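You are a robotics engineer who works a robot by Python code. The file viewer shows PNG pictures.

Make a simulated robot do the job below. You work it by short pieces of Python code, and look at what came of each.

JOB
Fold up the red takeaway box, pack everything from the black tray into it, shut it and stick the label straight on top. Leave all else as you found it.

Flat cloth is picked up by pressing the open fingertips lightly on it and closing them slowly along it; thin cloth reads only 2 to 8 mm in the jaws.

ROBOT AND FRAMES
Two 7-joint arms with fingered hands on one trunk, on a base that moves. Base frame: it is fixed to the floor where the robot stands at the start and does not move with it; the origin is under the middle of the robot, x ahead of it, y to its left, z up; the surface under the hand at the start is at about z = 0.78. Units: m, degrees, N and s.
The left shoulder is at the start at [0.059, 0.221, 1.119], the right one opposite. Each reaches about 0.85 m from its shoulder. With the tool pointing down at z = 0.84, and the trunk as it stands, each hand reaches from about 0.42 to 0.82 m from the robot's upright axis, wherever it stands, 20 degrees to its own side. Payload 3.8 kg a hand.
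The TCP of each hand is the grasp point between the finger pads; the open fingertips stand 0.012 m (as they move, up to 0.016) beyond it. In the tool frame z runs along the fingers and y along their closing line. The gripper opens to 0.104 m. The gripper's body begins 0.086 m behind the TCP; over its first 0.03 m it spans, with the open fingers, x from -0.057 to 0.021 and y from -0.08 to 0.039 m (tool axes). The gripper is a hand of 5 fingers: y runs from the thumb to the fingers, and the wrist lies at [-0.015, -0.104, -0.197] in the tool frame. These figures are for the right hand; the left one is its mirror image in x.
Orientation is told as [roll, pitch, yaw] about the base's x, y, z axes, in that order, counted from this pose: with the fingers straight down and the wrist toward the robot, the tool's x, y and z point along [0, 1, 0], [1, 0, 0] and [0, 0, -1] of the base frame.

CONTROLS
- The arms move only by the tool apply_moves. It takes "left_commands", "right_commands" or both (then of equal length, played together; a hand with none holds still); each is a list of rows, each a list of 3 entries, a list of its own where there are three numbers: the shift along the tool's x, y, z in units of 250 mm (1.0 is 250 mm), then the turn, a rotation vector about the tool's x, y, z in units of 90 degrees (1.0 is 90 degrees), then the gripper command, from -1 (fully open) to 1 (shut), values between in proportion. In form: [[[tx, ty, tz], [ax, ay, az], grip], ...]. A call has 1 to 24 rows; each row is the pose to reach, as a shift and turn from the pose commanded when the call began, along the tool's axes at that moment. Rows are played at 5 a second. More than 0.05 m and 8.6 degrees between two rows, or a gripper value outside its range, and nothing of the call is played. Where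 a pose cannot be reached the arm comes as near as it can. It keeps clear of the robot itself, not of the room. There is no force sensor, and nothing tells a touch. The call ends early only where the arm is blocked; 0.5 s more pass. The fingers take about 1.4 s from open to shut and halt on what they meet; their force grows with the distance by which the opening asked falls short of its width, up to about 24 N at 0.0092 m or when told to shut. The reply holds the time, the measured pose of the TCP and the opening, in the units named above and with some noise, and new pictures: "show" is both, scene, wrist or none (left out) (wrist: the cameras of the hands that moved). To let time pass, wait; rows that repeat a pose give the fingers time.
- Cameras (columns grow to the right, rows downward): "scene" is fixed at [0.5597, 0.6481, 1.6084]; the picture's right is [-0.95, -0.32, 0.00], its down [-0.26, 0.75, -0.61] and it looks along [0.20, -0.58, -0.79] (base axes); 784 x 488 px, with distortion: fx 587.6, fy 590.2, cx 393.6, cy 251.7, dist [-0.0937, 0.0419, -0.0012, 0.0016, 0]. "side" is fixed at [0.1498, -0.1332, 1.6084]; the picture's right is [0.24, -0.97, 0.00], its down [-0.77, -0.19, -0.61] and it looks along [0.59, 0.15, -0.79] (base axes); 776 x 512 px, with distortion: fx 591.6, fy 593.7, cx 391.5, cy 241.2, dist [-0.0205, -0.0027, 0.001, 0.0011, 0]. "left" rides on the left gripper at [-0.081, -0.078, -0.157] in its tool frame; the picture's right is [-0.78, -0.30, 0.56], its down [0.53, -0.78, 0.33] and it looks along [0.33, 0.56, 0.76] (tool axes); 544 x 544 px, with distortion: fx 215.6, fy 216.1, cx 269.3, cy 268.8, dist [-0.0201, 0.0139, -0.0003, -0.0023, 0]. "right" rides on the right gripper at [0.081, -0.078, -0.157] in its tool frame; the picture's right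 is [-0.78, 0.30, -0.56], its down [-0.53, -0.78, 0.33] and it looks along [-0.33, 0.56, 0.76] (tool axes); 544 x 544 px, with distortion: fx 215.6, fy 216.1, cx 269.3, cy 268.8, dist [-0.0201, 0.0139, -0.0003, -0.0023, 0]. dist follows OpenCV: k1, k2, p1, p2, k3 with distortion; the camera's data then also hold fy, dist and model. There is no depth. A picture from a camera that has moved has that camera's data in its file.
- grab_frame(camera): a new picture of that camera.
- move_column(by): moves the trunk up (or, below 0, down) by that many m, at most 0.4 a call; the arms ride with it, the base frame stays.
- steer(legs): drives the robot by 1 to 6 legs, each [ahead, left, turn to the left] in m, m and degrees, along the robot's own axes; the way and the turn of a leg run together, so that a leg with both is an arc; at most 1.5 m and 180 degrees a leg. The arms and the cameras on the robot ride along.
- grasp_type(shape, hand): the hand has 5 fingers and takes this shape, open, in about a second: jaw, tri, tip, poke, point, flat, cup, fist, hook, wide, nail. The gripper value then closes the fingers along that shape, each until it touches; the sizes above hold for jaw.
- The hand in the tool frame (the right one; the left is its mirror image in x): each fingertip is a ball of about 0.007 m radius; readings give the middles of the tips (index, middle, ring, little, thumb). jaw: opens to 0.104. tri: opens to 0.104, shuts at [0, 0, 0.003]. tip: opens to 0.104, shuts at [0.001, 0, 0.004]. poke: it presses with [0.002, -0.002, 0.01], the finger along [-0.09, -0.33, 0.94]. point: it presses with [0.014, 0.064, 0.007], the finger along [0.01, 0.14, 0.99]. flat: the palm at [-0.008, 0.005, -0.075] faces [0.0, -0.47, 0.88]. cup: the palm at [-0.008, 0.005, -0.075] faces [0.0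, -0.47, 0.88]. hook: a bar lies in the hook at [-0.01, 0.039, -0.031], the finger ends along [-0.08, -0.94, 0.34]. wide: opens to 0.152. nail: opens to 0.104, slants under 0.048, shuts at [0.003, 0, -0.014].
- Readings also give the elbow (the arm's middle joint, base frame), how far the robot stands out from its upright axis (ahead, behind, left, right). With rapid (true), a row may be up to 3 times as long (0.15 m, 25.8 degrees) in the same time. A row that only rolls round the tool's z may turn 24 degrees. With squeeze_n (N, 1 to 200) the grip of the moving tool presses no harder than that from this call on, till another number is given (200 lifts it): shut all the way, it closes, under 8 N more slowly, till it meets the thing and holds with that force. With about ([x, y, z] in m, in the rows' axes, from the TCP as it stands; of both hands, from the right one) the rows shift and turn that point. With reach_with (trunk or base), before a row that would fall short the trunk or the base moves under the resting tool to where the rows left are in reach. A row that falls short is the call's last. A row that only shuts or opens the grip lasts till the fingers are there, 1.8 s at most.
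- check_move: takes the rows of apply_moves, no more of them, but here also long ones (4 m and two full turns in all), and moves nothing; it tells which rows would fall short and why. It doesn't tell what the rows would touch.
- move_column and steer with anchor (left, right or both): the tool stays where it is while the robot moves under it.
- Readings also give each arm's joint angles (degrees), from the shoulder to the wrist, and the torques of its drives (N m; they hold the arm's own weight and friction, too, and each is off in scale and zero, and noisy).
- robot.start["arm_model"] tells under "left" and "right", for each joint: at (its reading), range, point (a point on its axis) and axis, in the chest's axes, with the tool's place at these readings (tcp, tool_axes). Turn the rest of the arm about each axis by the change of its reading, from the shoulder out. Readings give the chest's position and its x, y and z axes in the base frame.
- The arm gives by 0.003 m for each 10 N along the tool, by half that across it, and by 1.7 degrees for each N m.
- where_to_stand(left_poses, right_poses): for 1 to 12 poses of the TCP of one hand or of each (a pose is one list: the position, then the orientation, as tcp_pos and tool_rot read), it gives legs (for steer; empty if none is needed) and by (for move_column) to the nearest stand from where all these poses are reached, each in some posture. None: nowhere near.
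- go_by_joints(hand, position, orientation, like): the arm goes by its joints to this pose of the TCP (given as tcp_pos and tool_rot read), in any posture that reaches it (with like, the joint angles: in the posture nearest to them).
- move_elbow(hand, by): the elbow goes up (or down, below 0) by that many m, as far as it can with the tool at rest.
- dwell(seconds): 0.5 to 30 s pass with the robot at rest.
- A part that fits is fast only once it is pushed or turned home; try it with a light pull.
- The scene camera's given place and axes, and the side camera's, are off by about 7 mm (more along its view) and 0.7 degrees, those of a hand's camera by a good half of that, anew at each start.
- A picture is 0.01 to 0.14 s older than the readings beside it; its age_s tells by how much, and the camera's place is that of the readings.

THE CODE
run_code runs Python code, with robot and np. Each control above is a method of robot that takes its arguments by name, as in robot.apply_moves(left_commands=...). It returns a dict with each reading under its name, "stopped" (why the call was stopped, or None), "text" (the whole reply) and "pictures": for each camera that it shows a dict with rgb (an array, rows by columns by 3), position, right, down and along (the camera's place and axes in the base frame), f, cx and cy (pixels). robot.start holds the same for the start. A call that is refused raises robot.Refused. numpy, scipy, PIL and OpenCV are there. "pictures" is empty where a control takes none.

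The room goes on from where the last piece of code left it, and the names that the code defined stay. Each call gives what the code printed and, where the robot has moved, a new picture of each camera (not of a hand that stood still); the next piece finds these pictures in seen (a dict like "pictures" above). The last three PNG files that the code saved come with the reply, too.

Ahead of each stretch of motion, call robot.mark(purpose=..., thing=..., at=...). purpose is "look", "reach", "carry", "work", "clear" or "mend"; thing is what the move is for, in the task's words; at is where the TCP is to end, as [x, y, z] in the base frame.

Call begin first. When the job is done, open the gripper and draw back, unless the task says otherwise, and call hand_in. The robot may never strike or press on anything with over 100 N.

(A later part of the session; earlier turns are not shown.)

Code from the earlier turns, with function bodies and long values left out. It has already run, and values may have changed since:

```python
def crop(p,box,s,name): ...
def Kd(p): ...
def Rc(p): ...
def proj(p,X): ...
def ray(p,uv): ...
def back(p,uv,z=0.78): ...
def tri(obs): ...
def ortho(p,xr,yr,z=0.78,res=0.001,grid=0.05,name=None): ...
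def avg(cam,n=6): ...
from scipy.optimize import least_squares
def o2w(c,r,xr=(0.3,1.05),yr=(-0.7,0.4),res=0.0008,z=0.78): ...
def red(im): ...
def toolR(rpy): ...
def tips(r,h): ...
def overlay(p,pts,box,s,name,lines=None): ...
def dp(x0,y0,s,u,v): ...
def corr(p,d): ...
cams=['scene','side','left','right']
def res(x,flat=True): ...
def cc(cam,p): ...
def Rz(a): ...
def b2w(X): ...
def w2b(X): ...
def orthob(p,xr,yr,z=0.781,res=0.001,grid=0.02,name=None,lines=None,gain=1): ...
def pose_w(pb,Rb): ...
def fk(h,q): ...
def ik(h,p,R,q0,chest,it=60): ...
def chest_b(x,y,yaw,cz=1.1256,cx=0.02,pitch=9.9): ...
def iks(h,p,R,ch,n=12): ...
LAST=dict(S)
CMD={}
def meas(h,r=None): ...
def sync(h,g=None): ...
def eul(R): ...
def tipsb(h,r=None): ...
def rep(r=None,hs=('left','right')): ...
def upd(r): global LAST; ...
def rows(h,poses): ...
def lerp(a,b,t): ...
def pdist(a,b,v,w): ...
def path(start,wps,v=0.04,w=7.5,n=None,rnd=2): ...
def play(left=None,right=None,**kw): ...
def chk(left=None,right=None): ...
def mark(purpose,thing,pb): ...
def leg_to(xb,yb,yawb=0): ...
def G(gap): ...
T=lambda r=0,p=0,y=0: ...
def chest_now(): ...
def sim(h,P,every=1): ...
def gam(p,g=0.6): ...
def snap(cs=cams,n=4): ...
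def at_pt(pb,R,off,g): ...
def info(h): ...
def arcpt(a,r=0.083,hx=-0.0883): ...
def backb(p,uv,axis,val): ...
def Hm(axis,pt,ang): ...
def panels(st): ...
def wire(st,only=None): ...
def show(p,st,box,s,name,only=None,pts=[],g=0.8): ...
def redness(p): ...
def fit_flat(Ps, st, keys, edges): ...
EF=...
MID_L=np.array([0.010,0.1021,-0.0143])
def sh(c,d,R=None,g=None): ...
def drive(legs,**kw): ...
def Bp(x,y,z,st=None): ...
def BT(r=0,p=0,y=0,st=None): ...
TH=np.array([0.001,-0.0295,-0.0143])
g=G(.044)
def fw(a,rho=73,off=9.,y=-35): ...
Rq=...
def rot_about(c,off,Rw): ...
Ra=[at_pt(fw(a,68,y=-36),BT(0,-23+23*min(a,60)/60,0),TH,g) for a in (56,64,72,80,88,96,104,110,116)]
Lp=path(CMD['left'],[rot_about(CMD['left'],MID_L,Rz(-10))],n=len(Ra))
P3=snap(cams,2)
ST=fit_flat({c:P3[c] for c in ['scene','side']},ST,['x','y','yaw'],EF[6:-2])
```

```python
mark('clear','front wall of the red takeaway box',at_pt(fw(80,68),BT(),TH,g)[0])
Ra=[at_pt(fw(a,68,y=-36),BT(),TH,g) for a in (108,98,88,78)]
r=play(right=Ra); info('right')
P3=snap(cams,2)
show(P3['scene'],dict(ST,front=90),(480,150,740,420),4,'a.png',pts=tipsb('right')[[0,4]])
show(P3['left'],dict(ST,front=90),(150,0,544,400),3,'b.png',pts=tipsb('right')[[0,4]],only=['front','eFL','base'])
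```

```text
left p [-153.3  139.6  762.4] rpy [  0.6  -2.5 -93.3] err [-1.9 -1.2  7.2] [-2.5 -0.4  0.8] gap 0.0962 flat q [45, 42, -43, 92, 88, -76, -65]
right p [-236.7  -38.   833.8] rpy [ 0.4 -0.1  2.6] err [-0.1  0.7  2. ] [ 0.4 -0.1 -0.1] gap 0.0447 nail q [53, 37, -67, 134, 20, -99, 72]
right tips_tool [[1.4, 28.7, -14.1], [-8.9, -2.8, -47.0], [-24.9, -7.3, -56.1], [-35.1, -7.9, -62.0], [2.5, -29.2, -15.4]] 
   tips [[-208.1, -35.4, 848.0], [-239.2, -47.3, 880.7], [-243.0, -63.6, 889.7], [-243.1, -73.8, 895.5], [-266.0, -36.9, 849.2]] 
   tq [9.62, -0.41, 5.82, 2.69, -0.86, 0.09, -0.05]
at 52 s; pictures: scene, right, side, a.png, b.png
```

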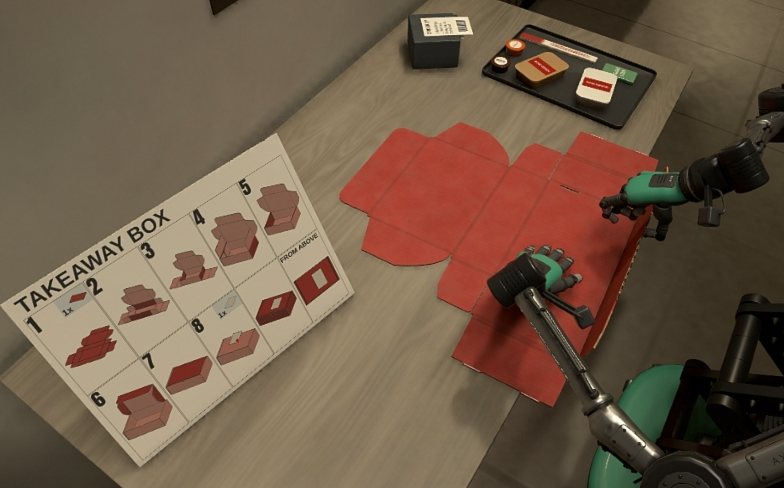

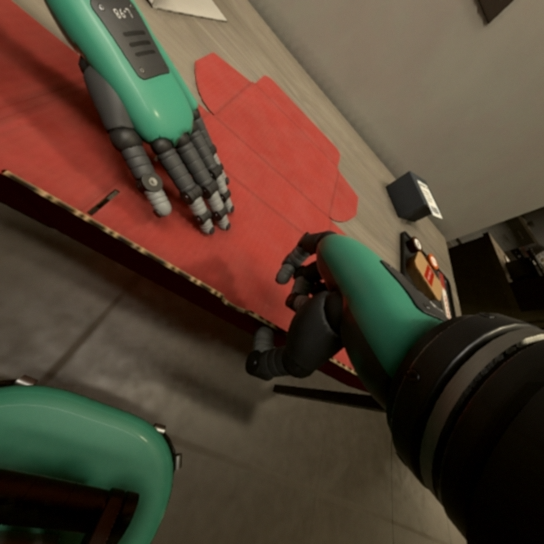

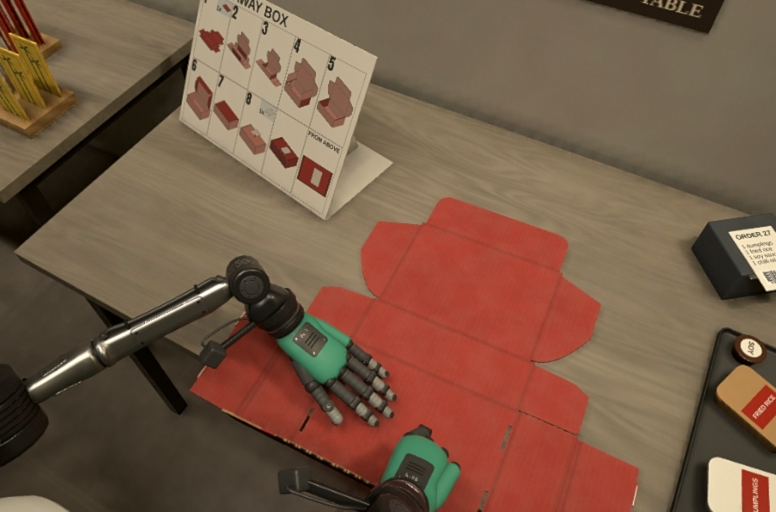

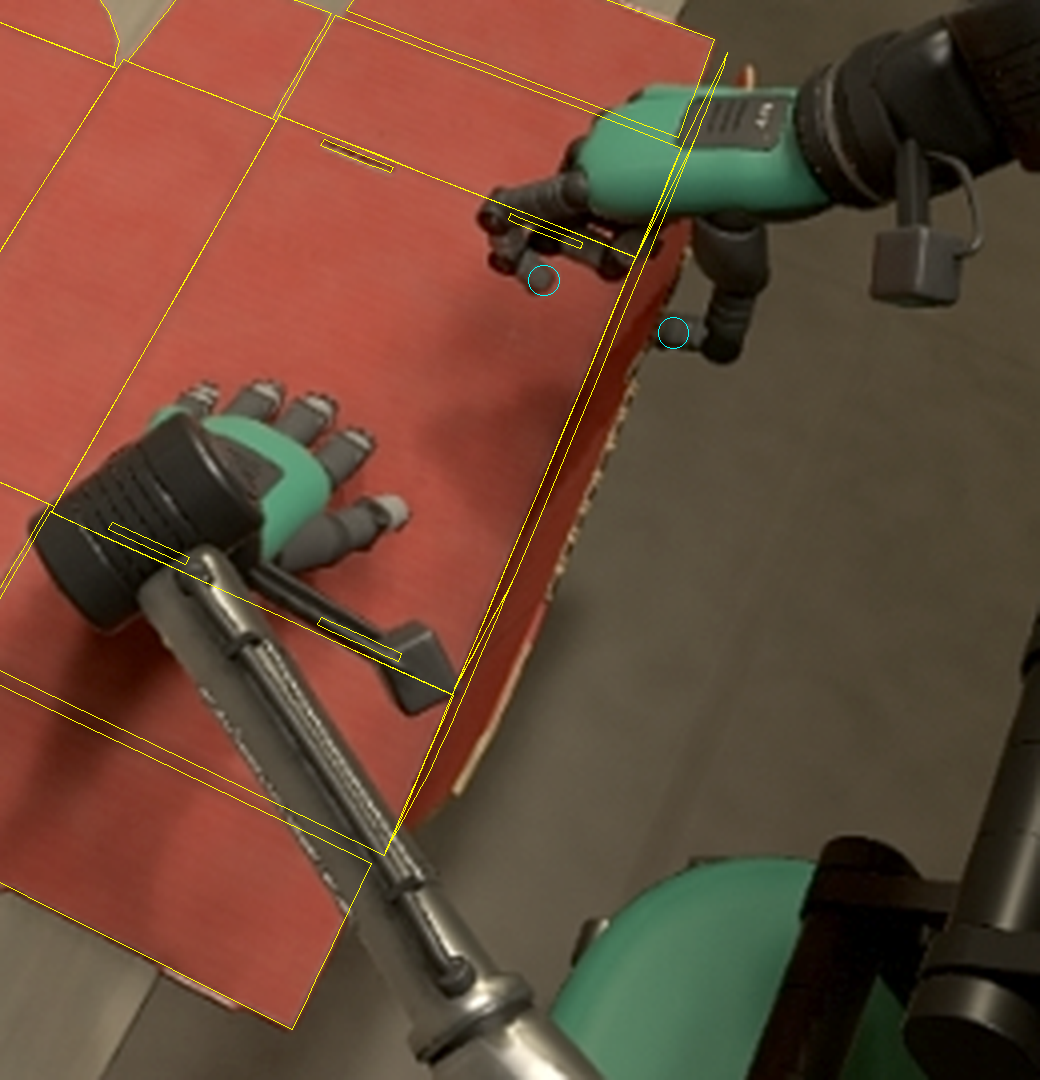

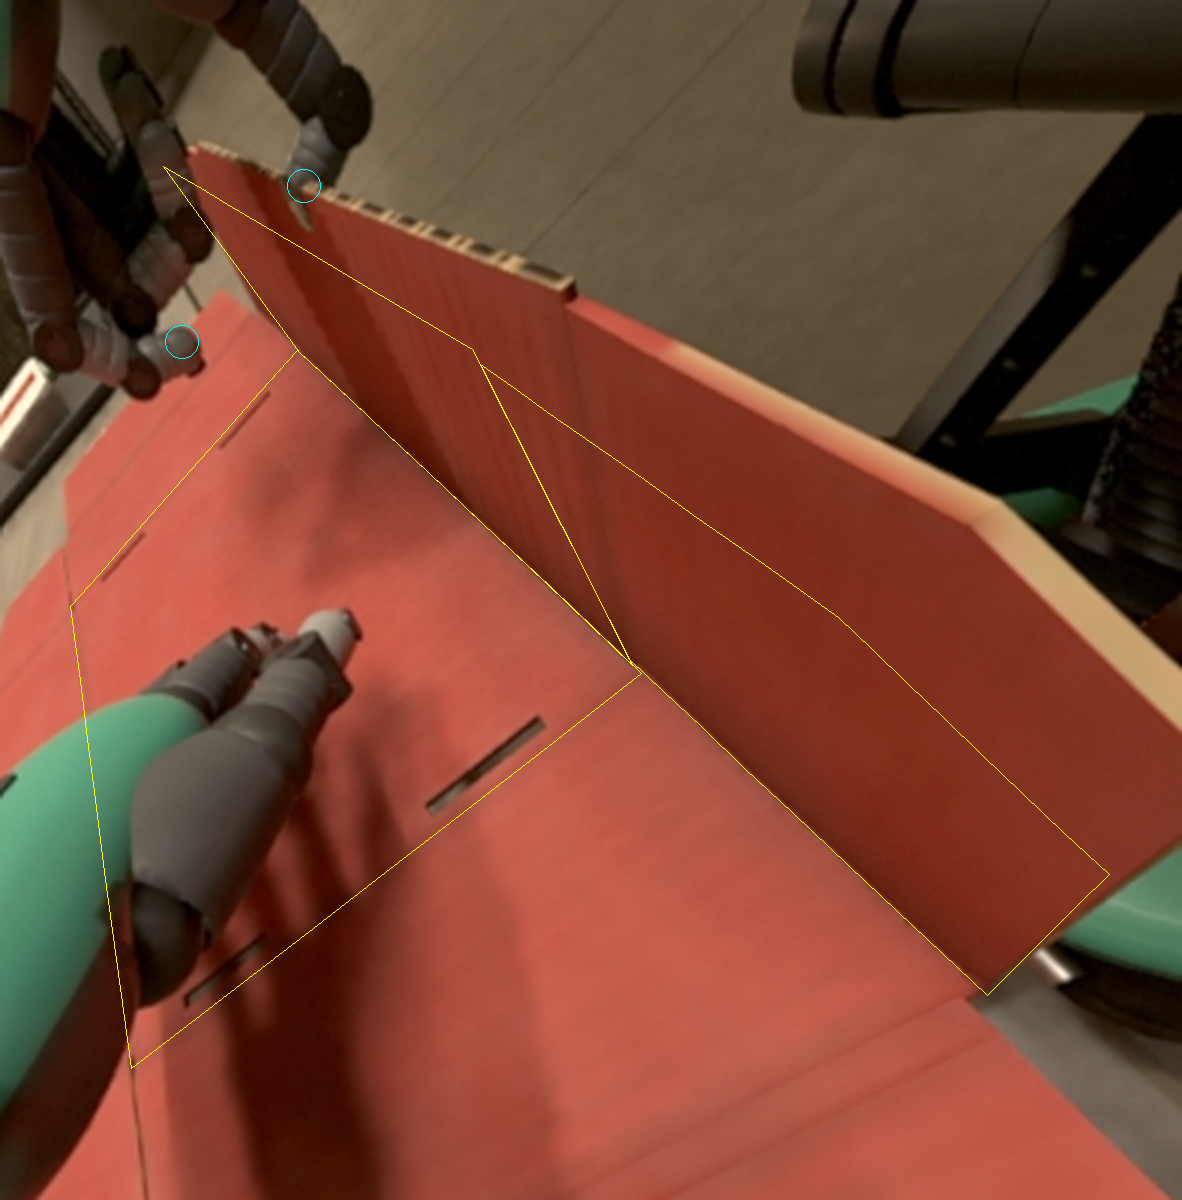

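```python
Ra=[at_pt(fw(a,68,y=-36),BT(0,-3,0),TH,g) for a in (68,58)]
r=play(right=Ra); info('right')
P3=snap(cams,2)
def fit_pts(st,keys,obs,Ps,prior=None):
    def f(x):
        s2=dict(st); s2.update(zip(keys,x)); pn=panels(s2)
        r=[proj(Ps[c],b2w(pn[n][i]))-np.array(uv) for c,n,i,uv in obs]
        return np.r_[np.ravel(r),[(s2[k]-st.get(k,0))/s for k,s in (prior or {}).items()]]
    so=least_squares(f,[st.get(k,0.) for k in keys],loss='soft_l1'); s2=dict(st); s2.update(zip(keys,[float(a) for a in so.x]))
    print({k:round(s2[k],1) for k in keys},np.round(so.fun,1)); return s2
L=sum([wire(dict(ST,front=a),['front']) for a in (60,70,80)],[])
overlay(gam(P3['left'],.8),[b2w(a) for a in tipsb('right')[[0,4]]],(150,0,544,400),3,'b.png',lines=[b2w(l) for l in L])
```

```text
left p [-152.4  138.7  762.3] rpy [  0.6  -2.7 -93.4] err [-0.9 -2.   7.1] [-2.7 -0.4  0.7] gap 0.0962 flat q [45, 42, -42, 92, 88, -76, -65]
right p [-256.2  -38.9  824.5] rpy [ 0.4 -3.2  2.5] err [0.4 0.7 2.8] [ 0.4 -0.2 -0.2] gap 0.0446 nail q [50, 38, -71, 138, 12, -99, 75]
right tips_tool [[1.4, 28.7, -14.1], [-8.9, -2.8, -47.0], [-24.9, -7.3, -56.1], [-35.1, -7.9, -62.0], [1.1, -30.0, -15.0]] 
   tips [[-228.4, -36.4, 840.2], [-261.2, -48.3, 871.2], [-265.5, -64.6, 879.9], [-266.0, -74.9, 885.7], [-287.0, -39.2, 837.8]] 
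   tq [8.48, -0.51, 5.46, 3.55, -0.75, 0.24, -0.02]
at 53 s; pictures: scene, right, side, b.png
```

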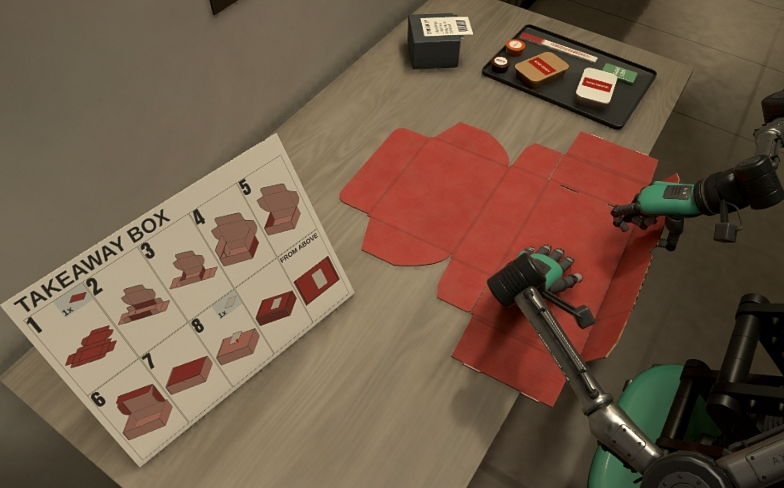

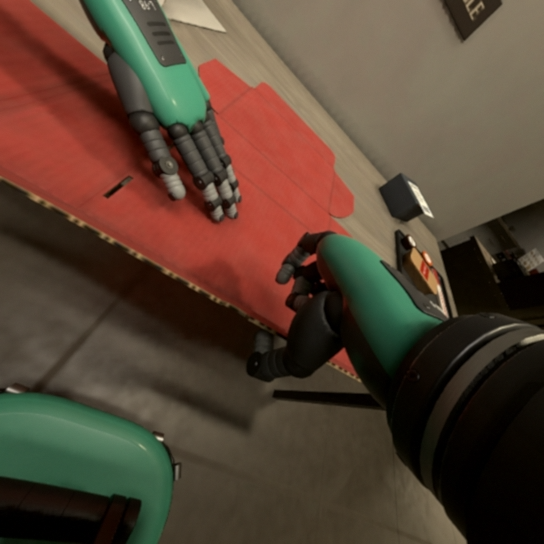

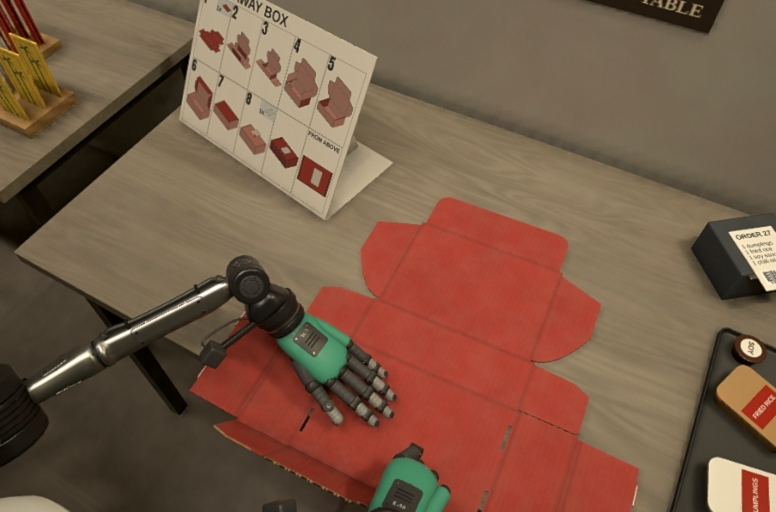

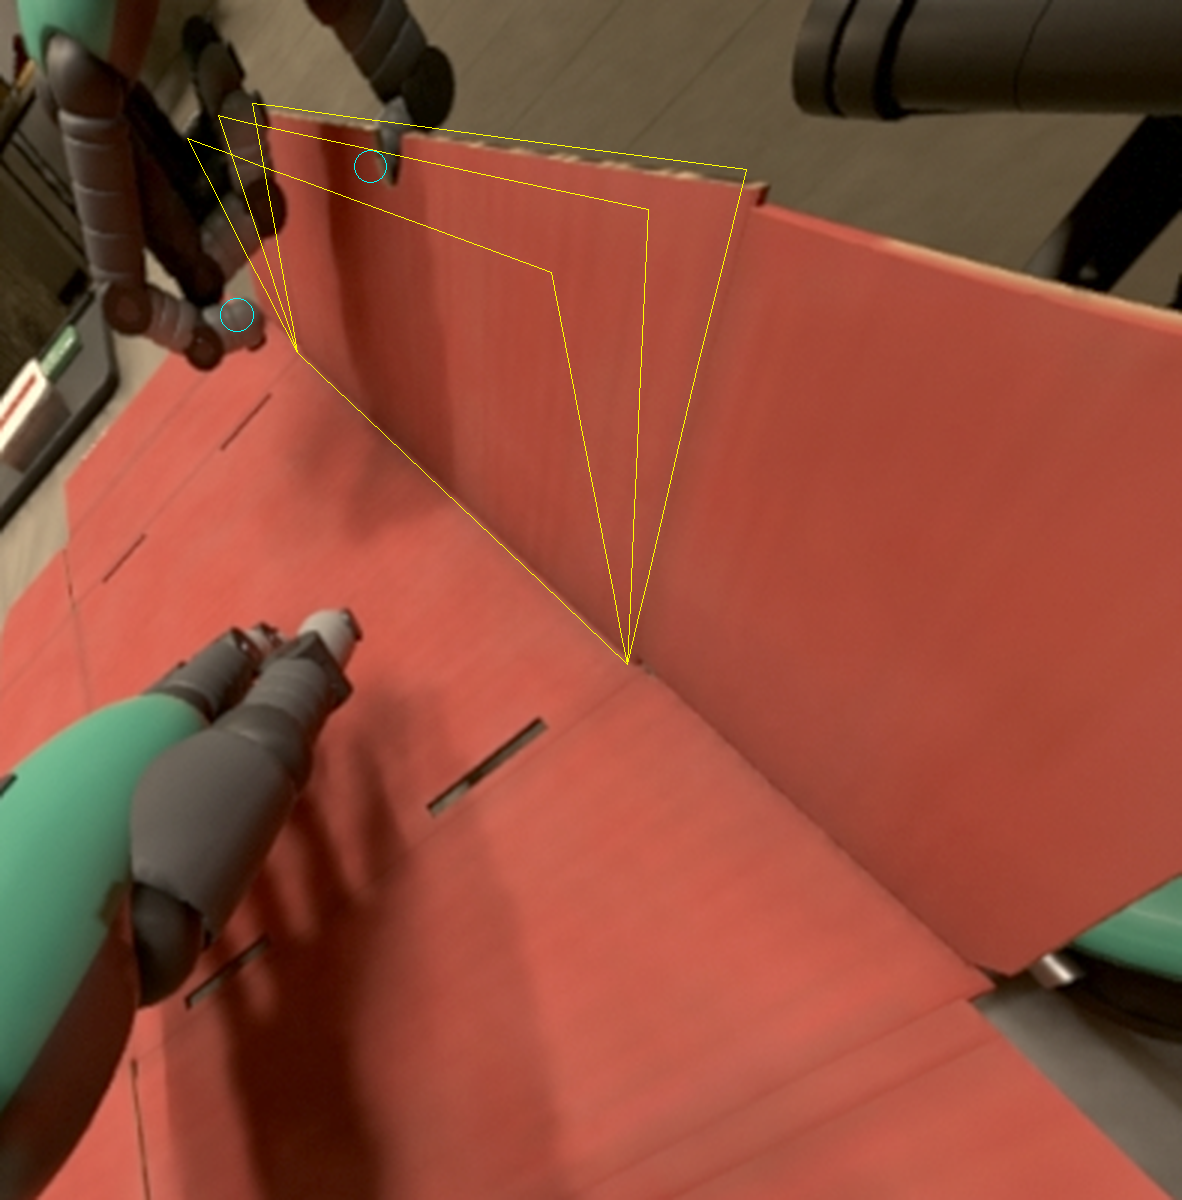

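```python
Ra=[at_pt(fw(a,70,y=-36),BT(0,-23+23*min(a,60)/60,0),TH,g) for a in (48,38)]
r=play(right=Ra); info('right')
P3=snap(cams,2)
L=sum([wire(dict(ST,front=a),['front']) for a in (30,40,50,60)],[])
overlay(gam(P3['left'],.8),[b2w(a) for a in tipsb('right')[[0,4]]],(150,0,544,400),3,'b.png',lines=[b2w(l) for l in L])
```

```text
left p [-152.7  138.7  762.3] rpy [  0.6  -2.7 -93.5] err [-1.3 -2.   7.1] [-2.7 -0.4  0.6] gap 0.0962 flat q [45, 42, -42, 92, 88, -76, -65]
right p [-273.6  -40.5  809.2] rpy [ 0.  -8.6  2.6] err [-1.  -0.1  1.5] [ 0.  -0.2 -0.1] gap 0.0441 nail q [47, 40, -78, 140, 0, -98, 78]
right tips_tool [[1.4, 28.7, -14.1], [-8.9, -2.8, -47.0], [-24.9, -7.3, -56.1], [-35.1, -7.9, -62.0], [1.6, -29.8, -15.0]] 
   tips [[-247.4, -37.9, 827.4], [-283.0, -49.8, 855.3], [-288.0, -66.1, 863.6], [-289.0, -76.3, 869.3], [-305.3, -40.3, 819.6]] 
   tq [7.15, 0.31, 4.77, 4.59, -0.88, 0.26, 0.06]
at 54 s; pictures: scene, right, side, b.png
```

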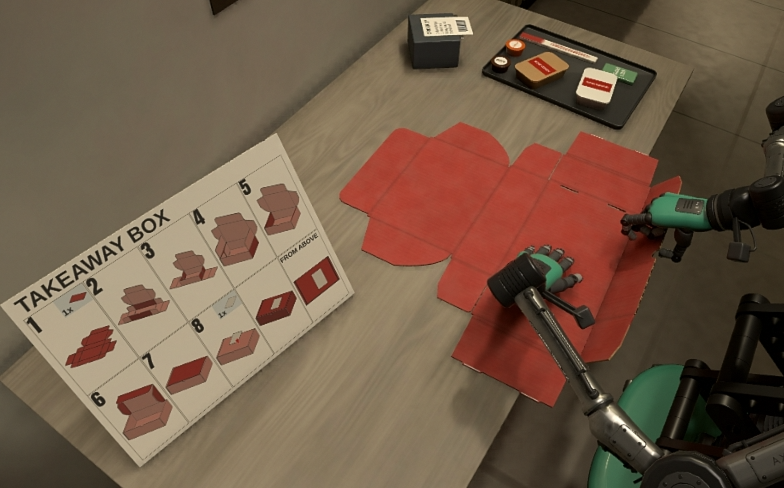

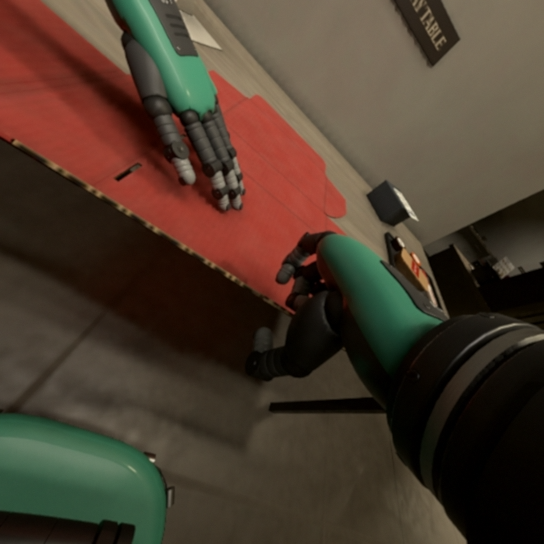

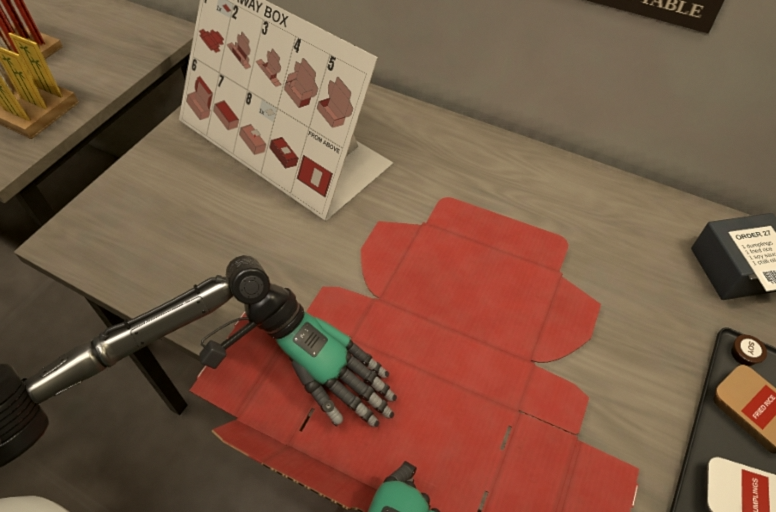

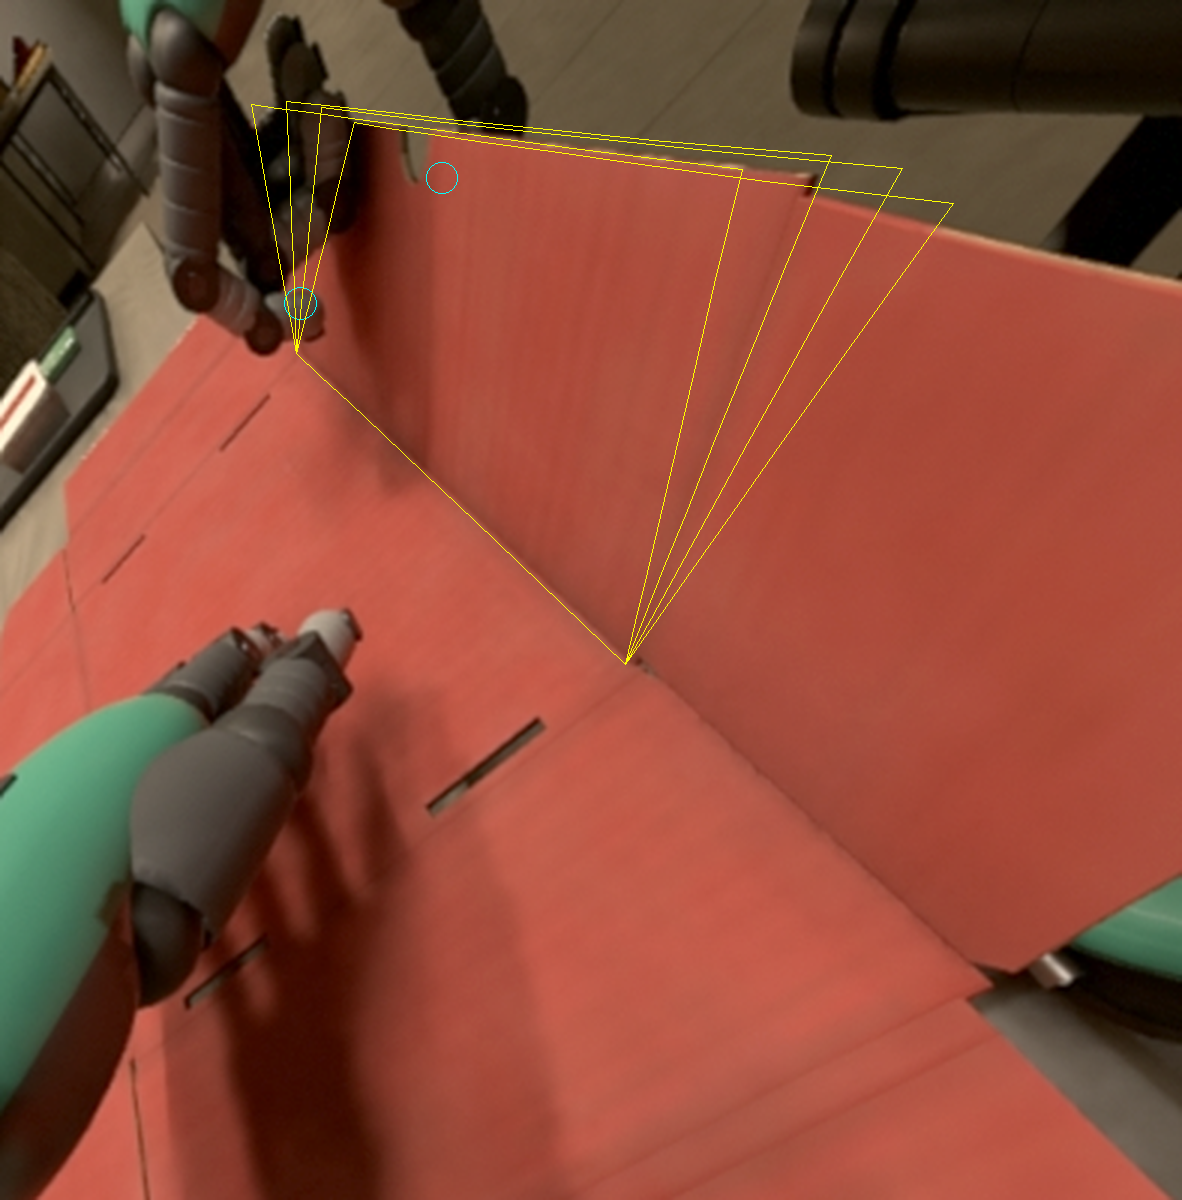

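```python
mark('work','front wall of the red takeaway box',at_pt(fw(150,68),BT(),TH,g)[0])
RL=BT(0,0,-96)
Lp=path(CMD['left'],[sh(CMD['left'],[0,0,0.026]),at_pt(Bp(58,42,18),RL,MID_L,-1),at_pt(Bp(58,42,-9),RL,MID_L,-1)],n=6)
Rp=[CMD['right']]*4+[at_pt(fw(a,68,y=-36),BT(0,-23+23*min(a,60)/60,0),TH,g) for a in (45,52)]
Rp+=[at_pt(fw(a,68,y=-36,off=9.5),BT(0,-23+23*min(a,60)/60,0),TH,g) for a in (62,74,86,98,110,121,132,142,152)]
r=play(Lp,Rp); info('right'); info('left')
P3=snap(cams,2)
ST=fit_flat({c:P3[c] for c in ['scene','side']},ST,['x','y','yaw'],EF[6:-2])
show(P3['left'],dict(ST,front=150),(150,0,544,400),3,'b.png',pts=tipsb('right')[[0,4]],only=['front','eFL','base'])
```

```text
left p [-103.6  150.   765.8] rpy [  0.7  -1.4 -93. ] err [-1.5  0.6  7.6] [-1.4 -0.6  0.3] gap 0.0962 flat q [53, 36, -43, 78, 87, -79, -70]
right p [-158.2  -35.6  813.8] rpy [ 0.6 -0.1  2.8] err [-0.1 -0.5  6.3] [ 0.6 -0.1  0.1] gap 0.0446 nail q [56, 33, -65, 118, 22, -89, 66]
right tips_tool [[1.4, 28.7, -14.1], [-8.9, -2.8, -47.0], [-24.9, -7.3, -56.1], [-35.1, -7.9, -62.0], [1.2, -28.9, -14.9]] 
   tips [[-129.7, -32.9, 828.0], [-160.7, -45.1, 860.7], [-164.4, -61.4, 869.6], [-164.5, -71.6, 875.4], [-187.2, -35.9, 828.7]] 
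   tq [9.09, 1.15, 4.77, -0.49, -1.12, 0.8, 0.09]
left tips_tool [[-11.6, 95.9, -24.4], [13.3, 105.8, -20.6], [33.0, 97.6, -24.3], [53.9, 73.5, -33.7], [-40.3, 56.0, -46.8]] 
   tips [[-120.4, 55.5, 792.4], [-96.0, 44.2, 789.1], [-76.0, 51.5, 792.9], [-54.0, 74.7, 801.9], [-147.3, 97.4, 813.5]] 
   tq [8.02, 3.22, 2.53, 2.17, -0.42, -1.11, -0.3]
77 rms 0.24 {'x': -141.13, 'y': 5.06, 'yaw': 5.95}
at 57 s; pictures: scene, right, left, side, b.png
```

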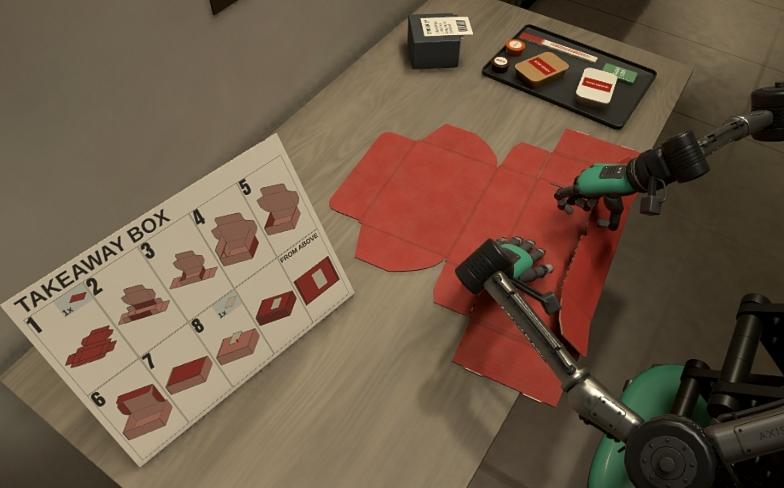

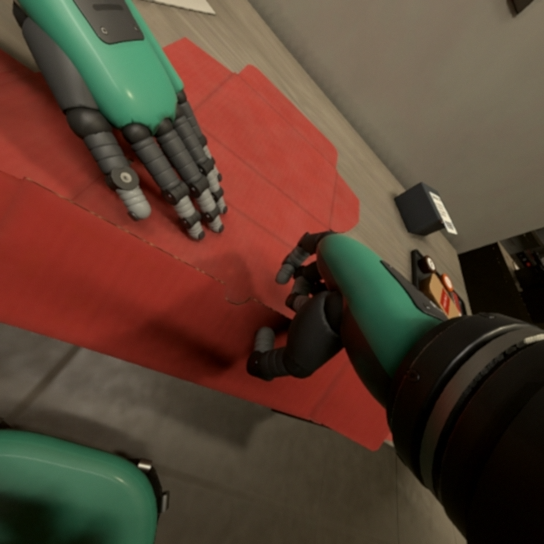

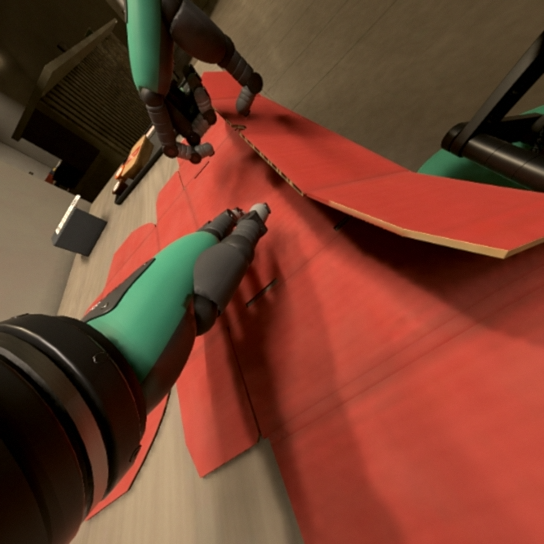

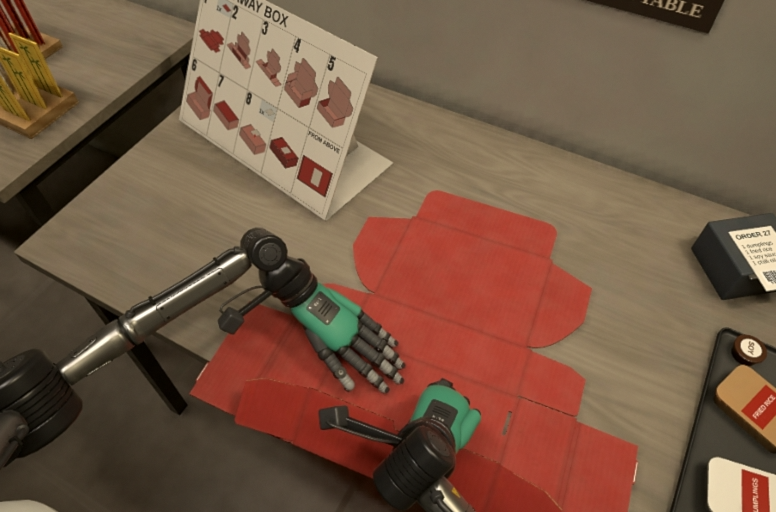

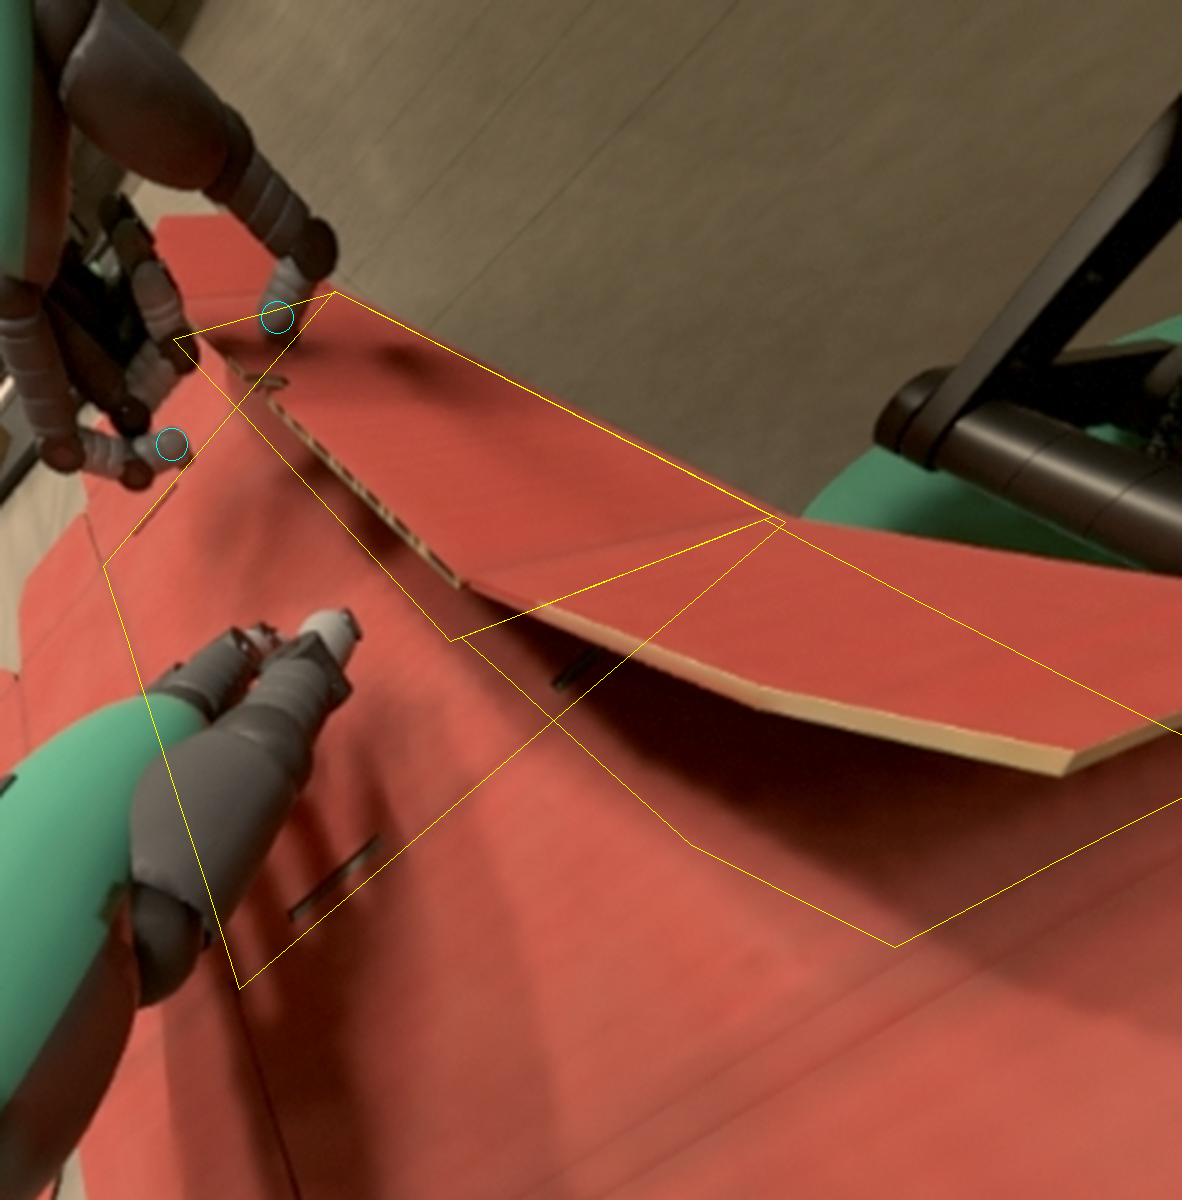

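```python
s2=fit_pts(dict(ST,front=140,eFL=-20),['front','eFL'],[('left','front',2,dp(150,0,3,460,583)),('left','eFL',3,dp(150,0,3,760,697)),('left','eFL',2,dp(150,0,3,1068,763))],P3)
upd(robot.dwell(seconds=3)); rep(); info('right')
mark('clear','front wall of the red takeaway box',at_pt(fw(60,68),BT(),TH,g)[0])
Ra=[at_pt(fw(a,66,y=-42),BT(0,0,-3),TH,g) for a in (135,120,105,90,75,58)]
r=play(right=Ra); info('right')
P3=snap(cams,2)
ST=fit_flat({c:P3[c] for c in ['scene','side']},ST,['x','y','yaw'],EF[6:-2])
L=sum([wire(dict(ST,front=a),['front']) for a in (60,70,80,90)],[])
overlay(gam(P3['left'],.8),[b2w(a) for a in tipsb('right')[[0,4]]],(150,0,544,400),3,'b.png',lines=[b2w(l) for l in L])
```

```text
{'front': 141.0, 'eFL': -13.7} [-2.1  0.5  0.2 -0.1  0.4  0.4]
left p [-103.9  149.4  766.6] rpy [  0.7  -1.8 -92.7] err [-1.8  0.   8.4] [-1.8 -0.6  0.6] gap 0.0962 flat q [53, 36, -43, 78, 87, -79, -70]
right p [-157.2  -33.8  814.2] rpy [ 0.6 -0.1  2.8] err [0.9 1.2 6.7] [ 0.6 -0.1  0.1] gap 0.0438 nail q [56, 33, -65, 118, 22, -89, 66]
right tips_tool [[1.4, 28.7, -14.1], [-8.9, -2.8, -47.0], [-24.9, -7.3, -56.1], [-35.1, -7.9, -62.0], [0.6, -29.7, -14.6]] 
   tips [[-128.7, -31.2, 828.4], [-159.7, -43.4, 861.1], [-163.4, -59.7, 870.0], [-163.5, -69.9, 875.8], [-186.9, -34.9, 828.8]] 
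   tq [7.98, 0.39, 4.13, -0.65, -0.96, 0.55, 0.06]
left p [-103.9  151.   764.3] rpy [  0.5  -1.9 -92.8] err [-1.8  1.6  6.1] [-1.9 -0.4  0.5] gap 0.0962 flat q [52, 36, -43, 78, 88, -79, -70]
right p [-236.8  -48.9  820.1] rpy [ 0.2 -0.3  2.8] err [3.4 1.1 1.7] [ 0.2 -0.3 -0.2] gap 0.0443 nail q [51, 39, -68, 134, 19, -96, 72]
right tips_tool [[1.4, 28.7, -14.1], [-8.9, -2.8, -47.0], [-24.9, -7.3, -56.1], [-35.1, -7.9, -62.0], [0.6, -29.7, -14.6]] 
   tips [[-208.3, -46.2, 834.4], [-239.4, -58.1, 867.1], [-243.1, -74.4, 876.1], [-243.3, -84.6, 881.9], [-266.6, -49.9, 834.5]] 
   tq [9.18, -0.41, 5.76, 3.45, -0.63, 0.18, -0.04]
76 rms 0.25 {'x': -141.07, 'y': 4.95, 'yaw': 6.0}
at 62 s; pictures: scene, right, side, b.png
```

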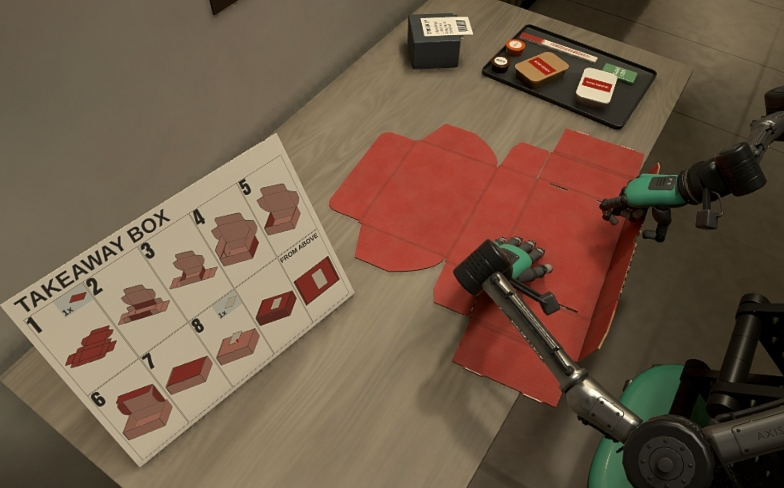

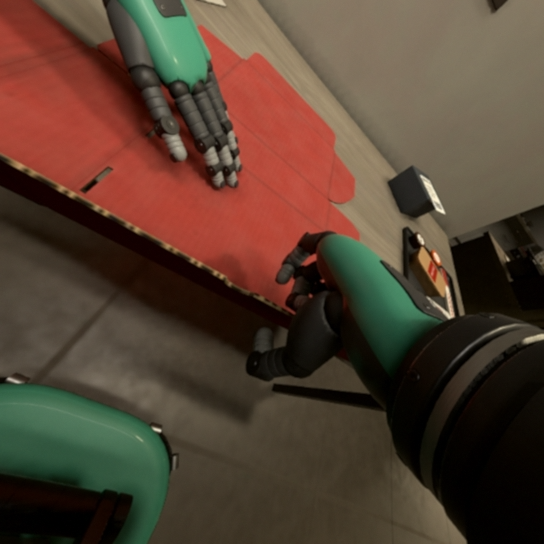

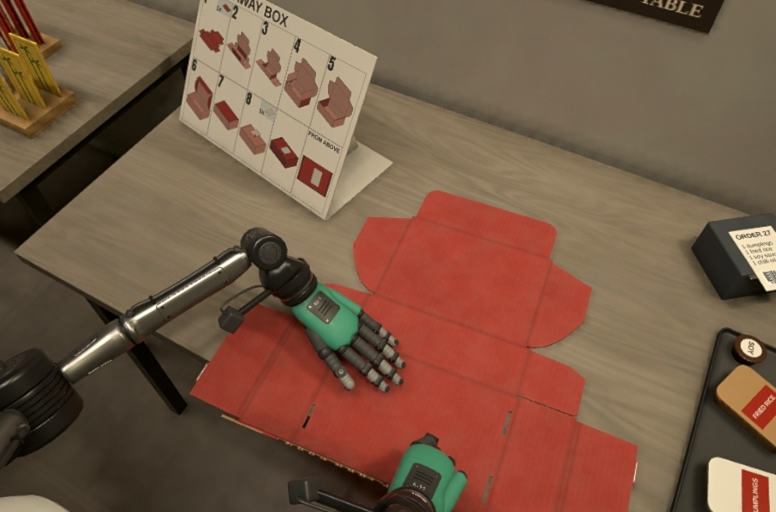

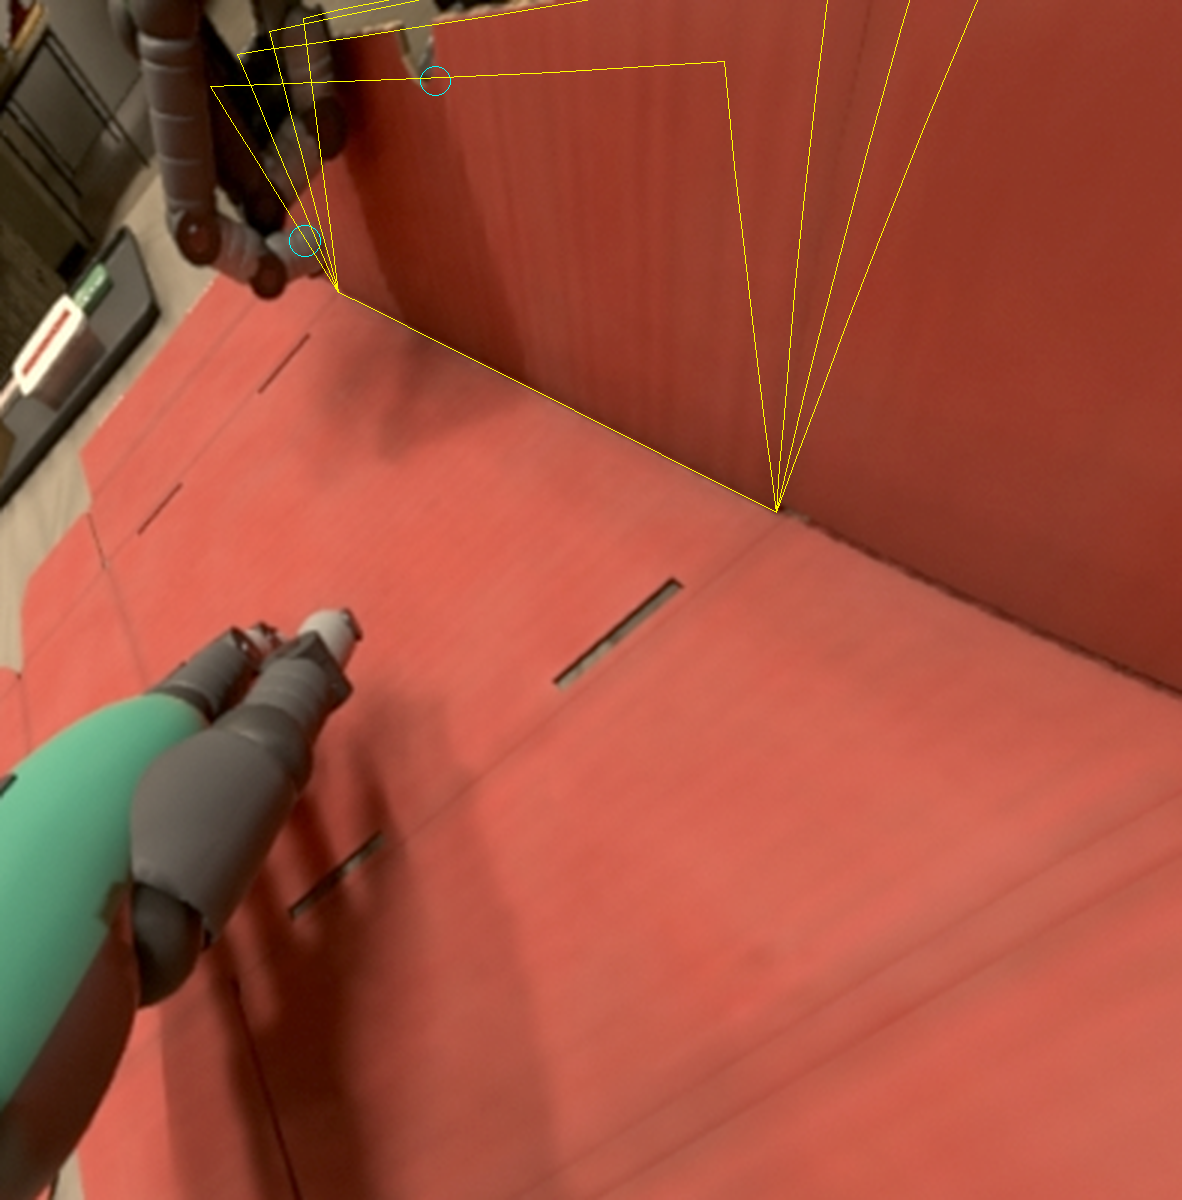

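```python
ST['front']=77.
X,e=tri([(P3['scene'],(760,305)),(P3['left'],(445,150))]); print('knee',np.round(w2b(X),3),e,'robot',np.round(w2b(LAST['robot x, y, heading'][:2]+[0]),3))
def Rfn(f,n):
    f=np.array(f,float); f/=np.linalg.norm(f); n=np.array(n,float); n-=f*(f@n); n/=np.linalg.norm(n)
    y=0.883*f-0.4695*n; z=0.4695*f+0.883*n; return np.c_[np.cross(y,z),y,z]
def bw(a,y,s,rho=75,off=9.5,st=None,ah=None):
    st=st or ST; t=np.radians(a); u=np.array([np.cos(t),0,np.sin(t)]); n=np.array([-np.sin(t),0,np.cos(t)])
    p=np.array([91,y,0])+rho*u-off*n
    th=np.radians(a if ah is None else ah); n=np.array([-np.sin(th),0,np.cos(th)]); s=np.radians(s)
    f=np.cos(s)*np.array([0,-1,0])-np.sin(s)*n
    return at_pt(Bp(*p,st=st),Rz(st['yaw'])@Rfn(f,n),MID_L,-1)
MID_R=MID_L*[-1,1,1]
def simc(h,P,ch,q,every=1):
    q=np.array(q,float)
    for i,(p,R,g) in enumerate(P):
        q,e,pts=ik(h,np.array(p),R,q,ch)
        if i%every==0 or i==len(P)-1: print(i,np.round(np.array(p)*1000).astype(int),np.round(q).astype(int),'e%.1f'%(e*1000),'elb',np.round(pts[3],2),'wr',np.round(pts[5],2))
    return q
for X in (-0.53,-0.50):
    ch=chest_b(X,0.004,0); print(X)
    pre=[bw(145,120,0,rho=75,off=80),bw(90,200,10,rho=130,off=70),bw(16,245,30,ah=0)]
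    P=path(CMD['left'],pre,rnd=0); q=simc('left',P,ch,LAST['left_joint angles'],8)
    simc('left',[bw(16,120,30,ah=0),bw(45,120,15,ah=40),bw(70,80,5),bw(100,60,0),bw(125,60,0),bw(145,60,0)],ch,q)
    q=simc('right',path(CMD['right'],[(Bp(-76,100,0),BT(0,0,80),1)]),ch,LAST['right_joint angles'],20)
    simc('right',path((Bp(-76,100,0),BT(0,0,80),1),[at_pt(Bp(20,20,0),BT(0,8,0),MID_R,1)]),ch,q,20)
```

```text
knee [-0.499 -0.157  0.54 ] [[-41.1, 29.7], [-2.1, -56.9]] robot [-0.634  0.004  0.   ]
-0.53
0 [-107  159  772] [ 37  51 -38 103  94 -75 -59] e0.2 elb [-0.36  0.44  0.95] wr [-0.07  0.28  0.96]
8 [-113  237  873] [ 37  53 -29  77 134 -94 -37] e0.0 elb [-0.36  0.45  0.96] wr [-0.03  0.44  0.93]
16 [-60 291 912] [  48   48  -37   51  147 -104   11] e0.0 elb [-0.32  0.43  0.97] wr [-0.02  0.51  0.88]
24 [ -3 307 890] [ 49  52 -45  50 152 -94  64] e0.0 elb [-0.33  0.44  0.98] wr [-0.03  0.53  0.87]
25 [  4 309 887] [ 49  53 -46  50 152 -93  72] e0.0 elb [-0.33  0.45  0.98] wr [-0.03  0.53  0.87]
0 [ 17 184 887] [ 46  50 -48  70 151 -73  77] e0.2 elb [-0.34  0.44  0.97] wr [-0.02  0.4   0.87]
1 [-54 200 896] [ 37  46 -38  67 154 -87  33] e0.0 elb [-0.35  0.42  0.94] wr [-0.04  0.41  0.83]
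2 [-92 169 881] [ 40  39 -37  64 145 -96   6] e0.0 elb [-0.33  0.4   0.93] wr [-0.02  0.37  0.83]
3 [-130  150  856] [ 38  42 -36  75 134 -94 -17] e0.1 elb [-0.34  0.41  0.93] wr [-0.02  0.35  0.86]
4 [-156  148  822] [ 29  48 -31  89 127 -84 -37] e0.0 elb [-0.38  0.43  0.93] wr [-0.06  0.34  0.88]
5 [-164  147  788] [ 21  51 -27  97 121 -75 -53] e0.0 elb [-0.41  0.44  0.93] wr [-0.1   0.34  0.88]
0 [-239  -38  815] [  55   33  -83  141   16 -108   80] e32.5 elb [-0.28 -0.35  0.94] wr [-0.32 -0.03  1.01]
11 [-227   96  782] [  97   25 -113  122   60  -36   22] e0.1 elb [-0.2  -0.32  1.09] wr [-0.22 -0.01  0.98]
0 [-227   90  782] [  94   27 -111  124   53  -41   33] e0.0 elb [-0.2  -0.33  1.08] wr [-0.23 -0.01  0.98]
10 [-227   26  782] [  78   25 -101  132   34  -96  102] e0.0 elb [-0.22 -0.31  1.01] wr [-0.3   0.    0.99]
-0.5
0 [-107  159  772] [ 32  55 -37 110  94 -72 -57] e0.0 elb [-0.35  0.46  0.96] wr [-0.07  0.28  0.96]
8 [-113  237  873] [ 30  59 -27  85 138 -90 -39] e0.0 elb [-0.36  0.47  0.97] wr [-0.03  0.44  0.93]
16 [-60 291 912] [  40   55  -36   62  152 -100   10] e0.0 elb [-0.33  0.45  0.97] wr [-0.02  0.51  0.88]
24 [ -3 307 890] [ 42  59 -46  61 157 -90  63] e0.0 elb [-0.33  0.47  0.99] wr [-0.03  0.53  0.87]
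25 [  4 309 887] [ 43  60 -47  61 158 -88  70] e0.0 elb [-0.33  0.47  0.99] wr [-0.03  0.53  0.87]
0 [ 17 184 887] [ 42  56 -49  78 155 -69  74] e0.1 elb [-0.33  0.46  0.98] wr [-0.02  0.4   0.87]
1 [-54 200 896] [ 32  52 -39  75 158 -83  30] e0.0 elb [-0.35  0.44  0.95] wr [-0.04  0.41  0.83]
2 [-92 169 881] [ 35  45 -38  73 149 -92   5] e0.1 elb [-0.33  0.42  0.93] wr [-0.02  0.37  0.83]
3 [-130  150  856] [ 33  47 -36  83 137 -90 -18] e0.0 elb [-0.34  0.43  0.93] wr [-0.02  0.35  0.86]
4 [-156  148  822] [ 24  53 -31  96 130 -80 -38] e0.0 elb [-0.37  0.45  0.94] wr [-0.06  0.34  0.88]
5 [-164  147  788] [ 15  56 -27 104 124 -71 -55] e0.0 elb [-0.4   0.46  0.95] wr [-0.1   0.34  0.88]
0 [-239  -38  815] [  75   26 -101  141   28 -110  100] e44.6 elb [-0.19 -0.32  1.  ] wr [-0.32 -0.01  1.  ]
11 [-227   96  782] [ 119   11 -131  126   38  -21   64] e0.0 elb [-0.16 -0.25  1.2 ] wr [-0.22 -0.01  0.98]
0 [-227   90  782] [ 116   14 -129  129   37  -28   68] e0.0 elb [-0.16 -0.26  1.18] wr [-0.23 -0.01  0.98]
10 [-227   26  782] [  98   16 -116  136   44  -87  122] e0.0 elb [-0.15 -0.27  1.1 ] wr [-0.3   0.    0.99]
at 62 s; pictures: none, as the robot has not moved
```

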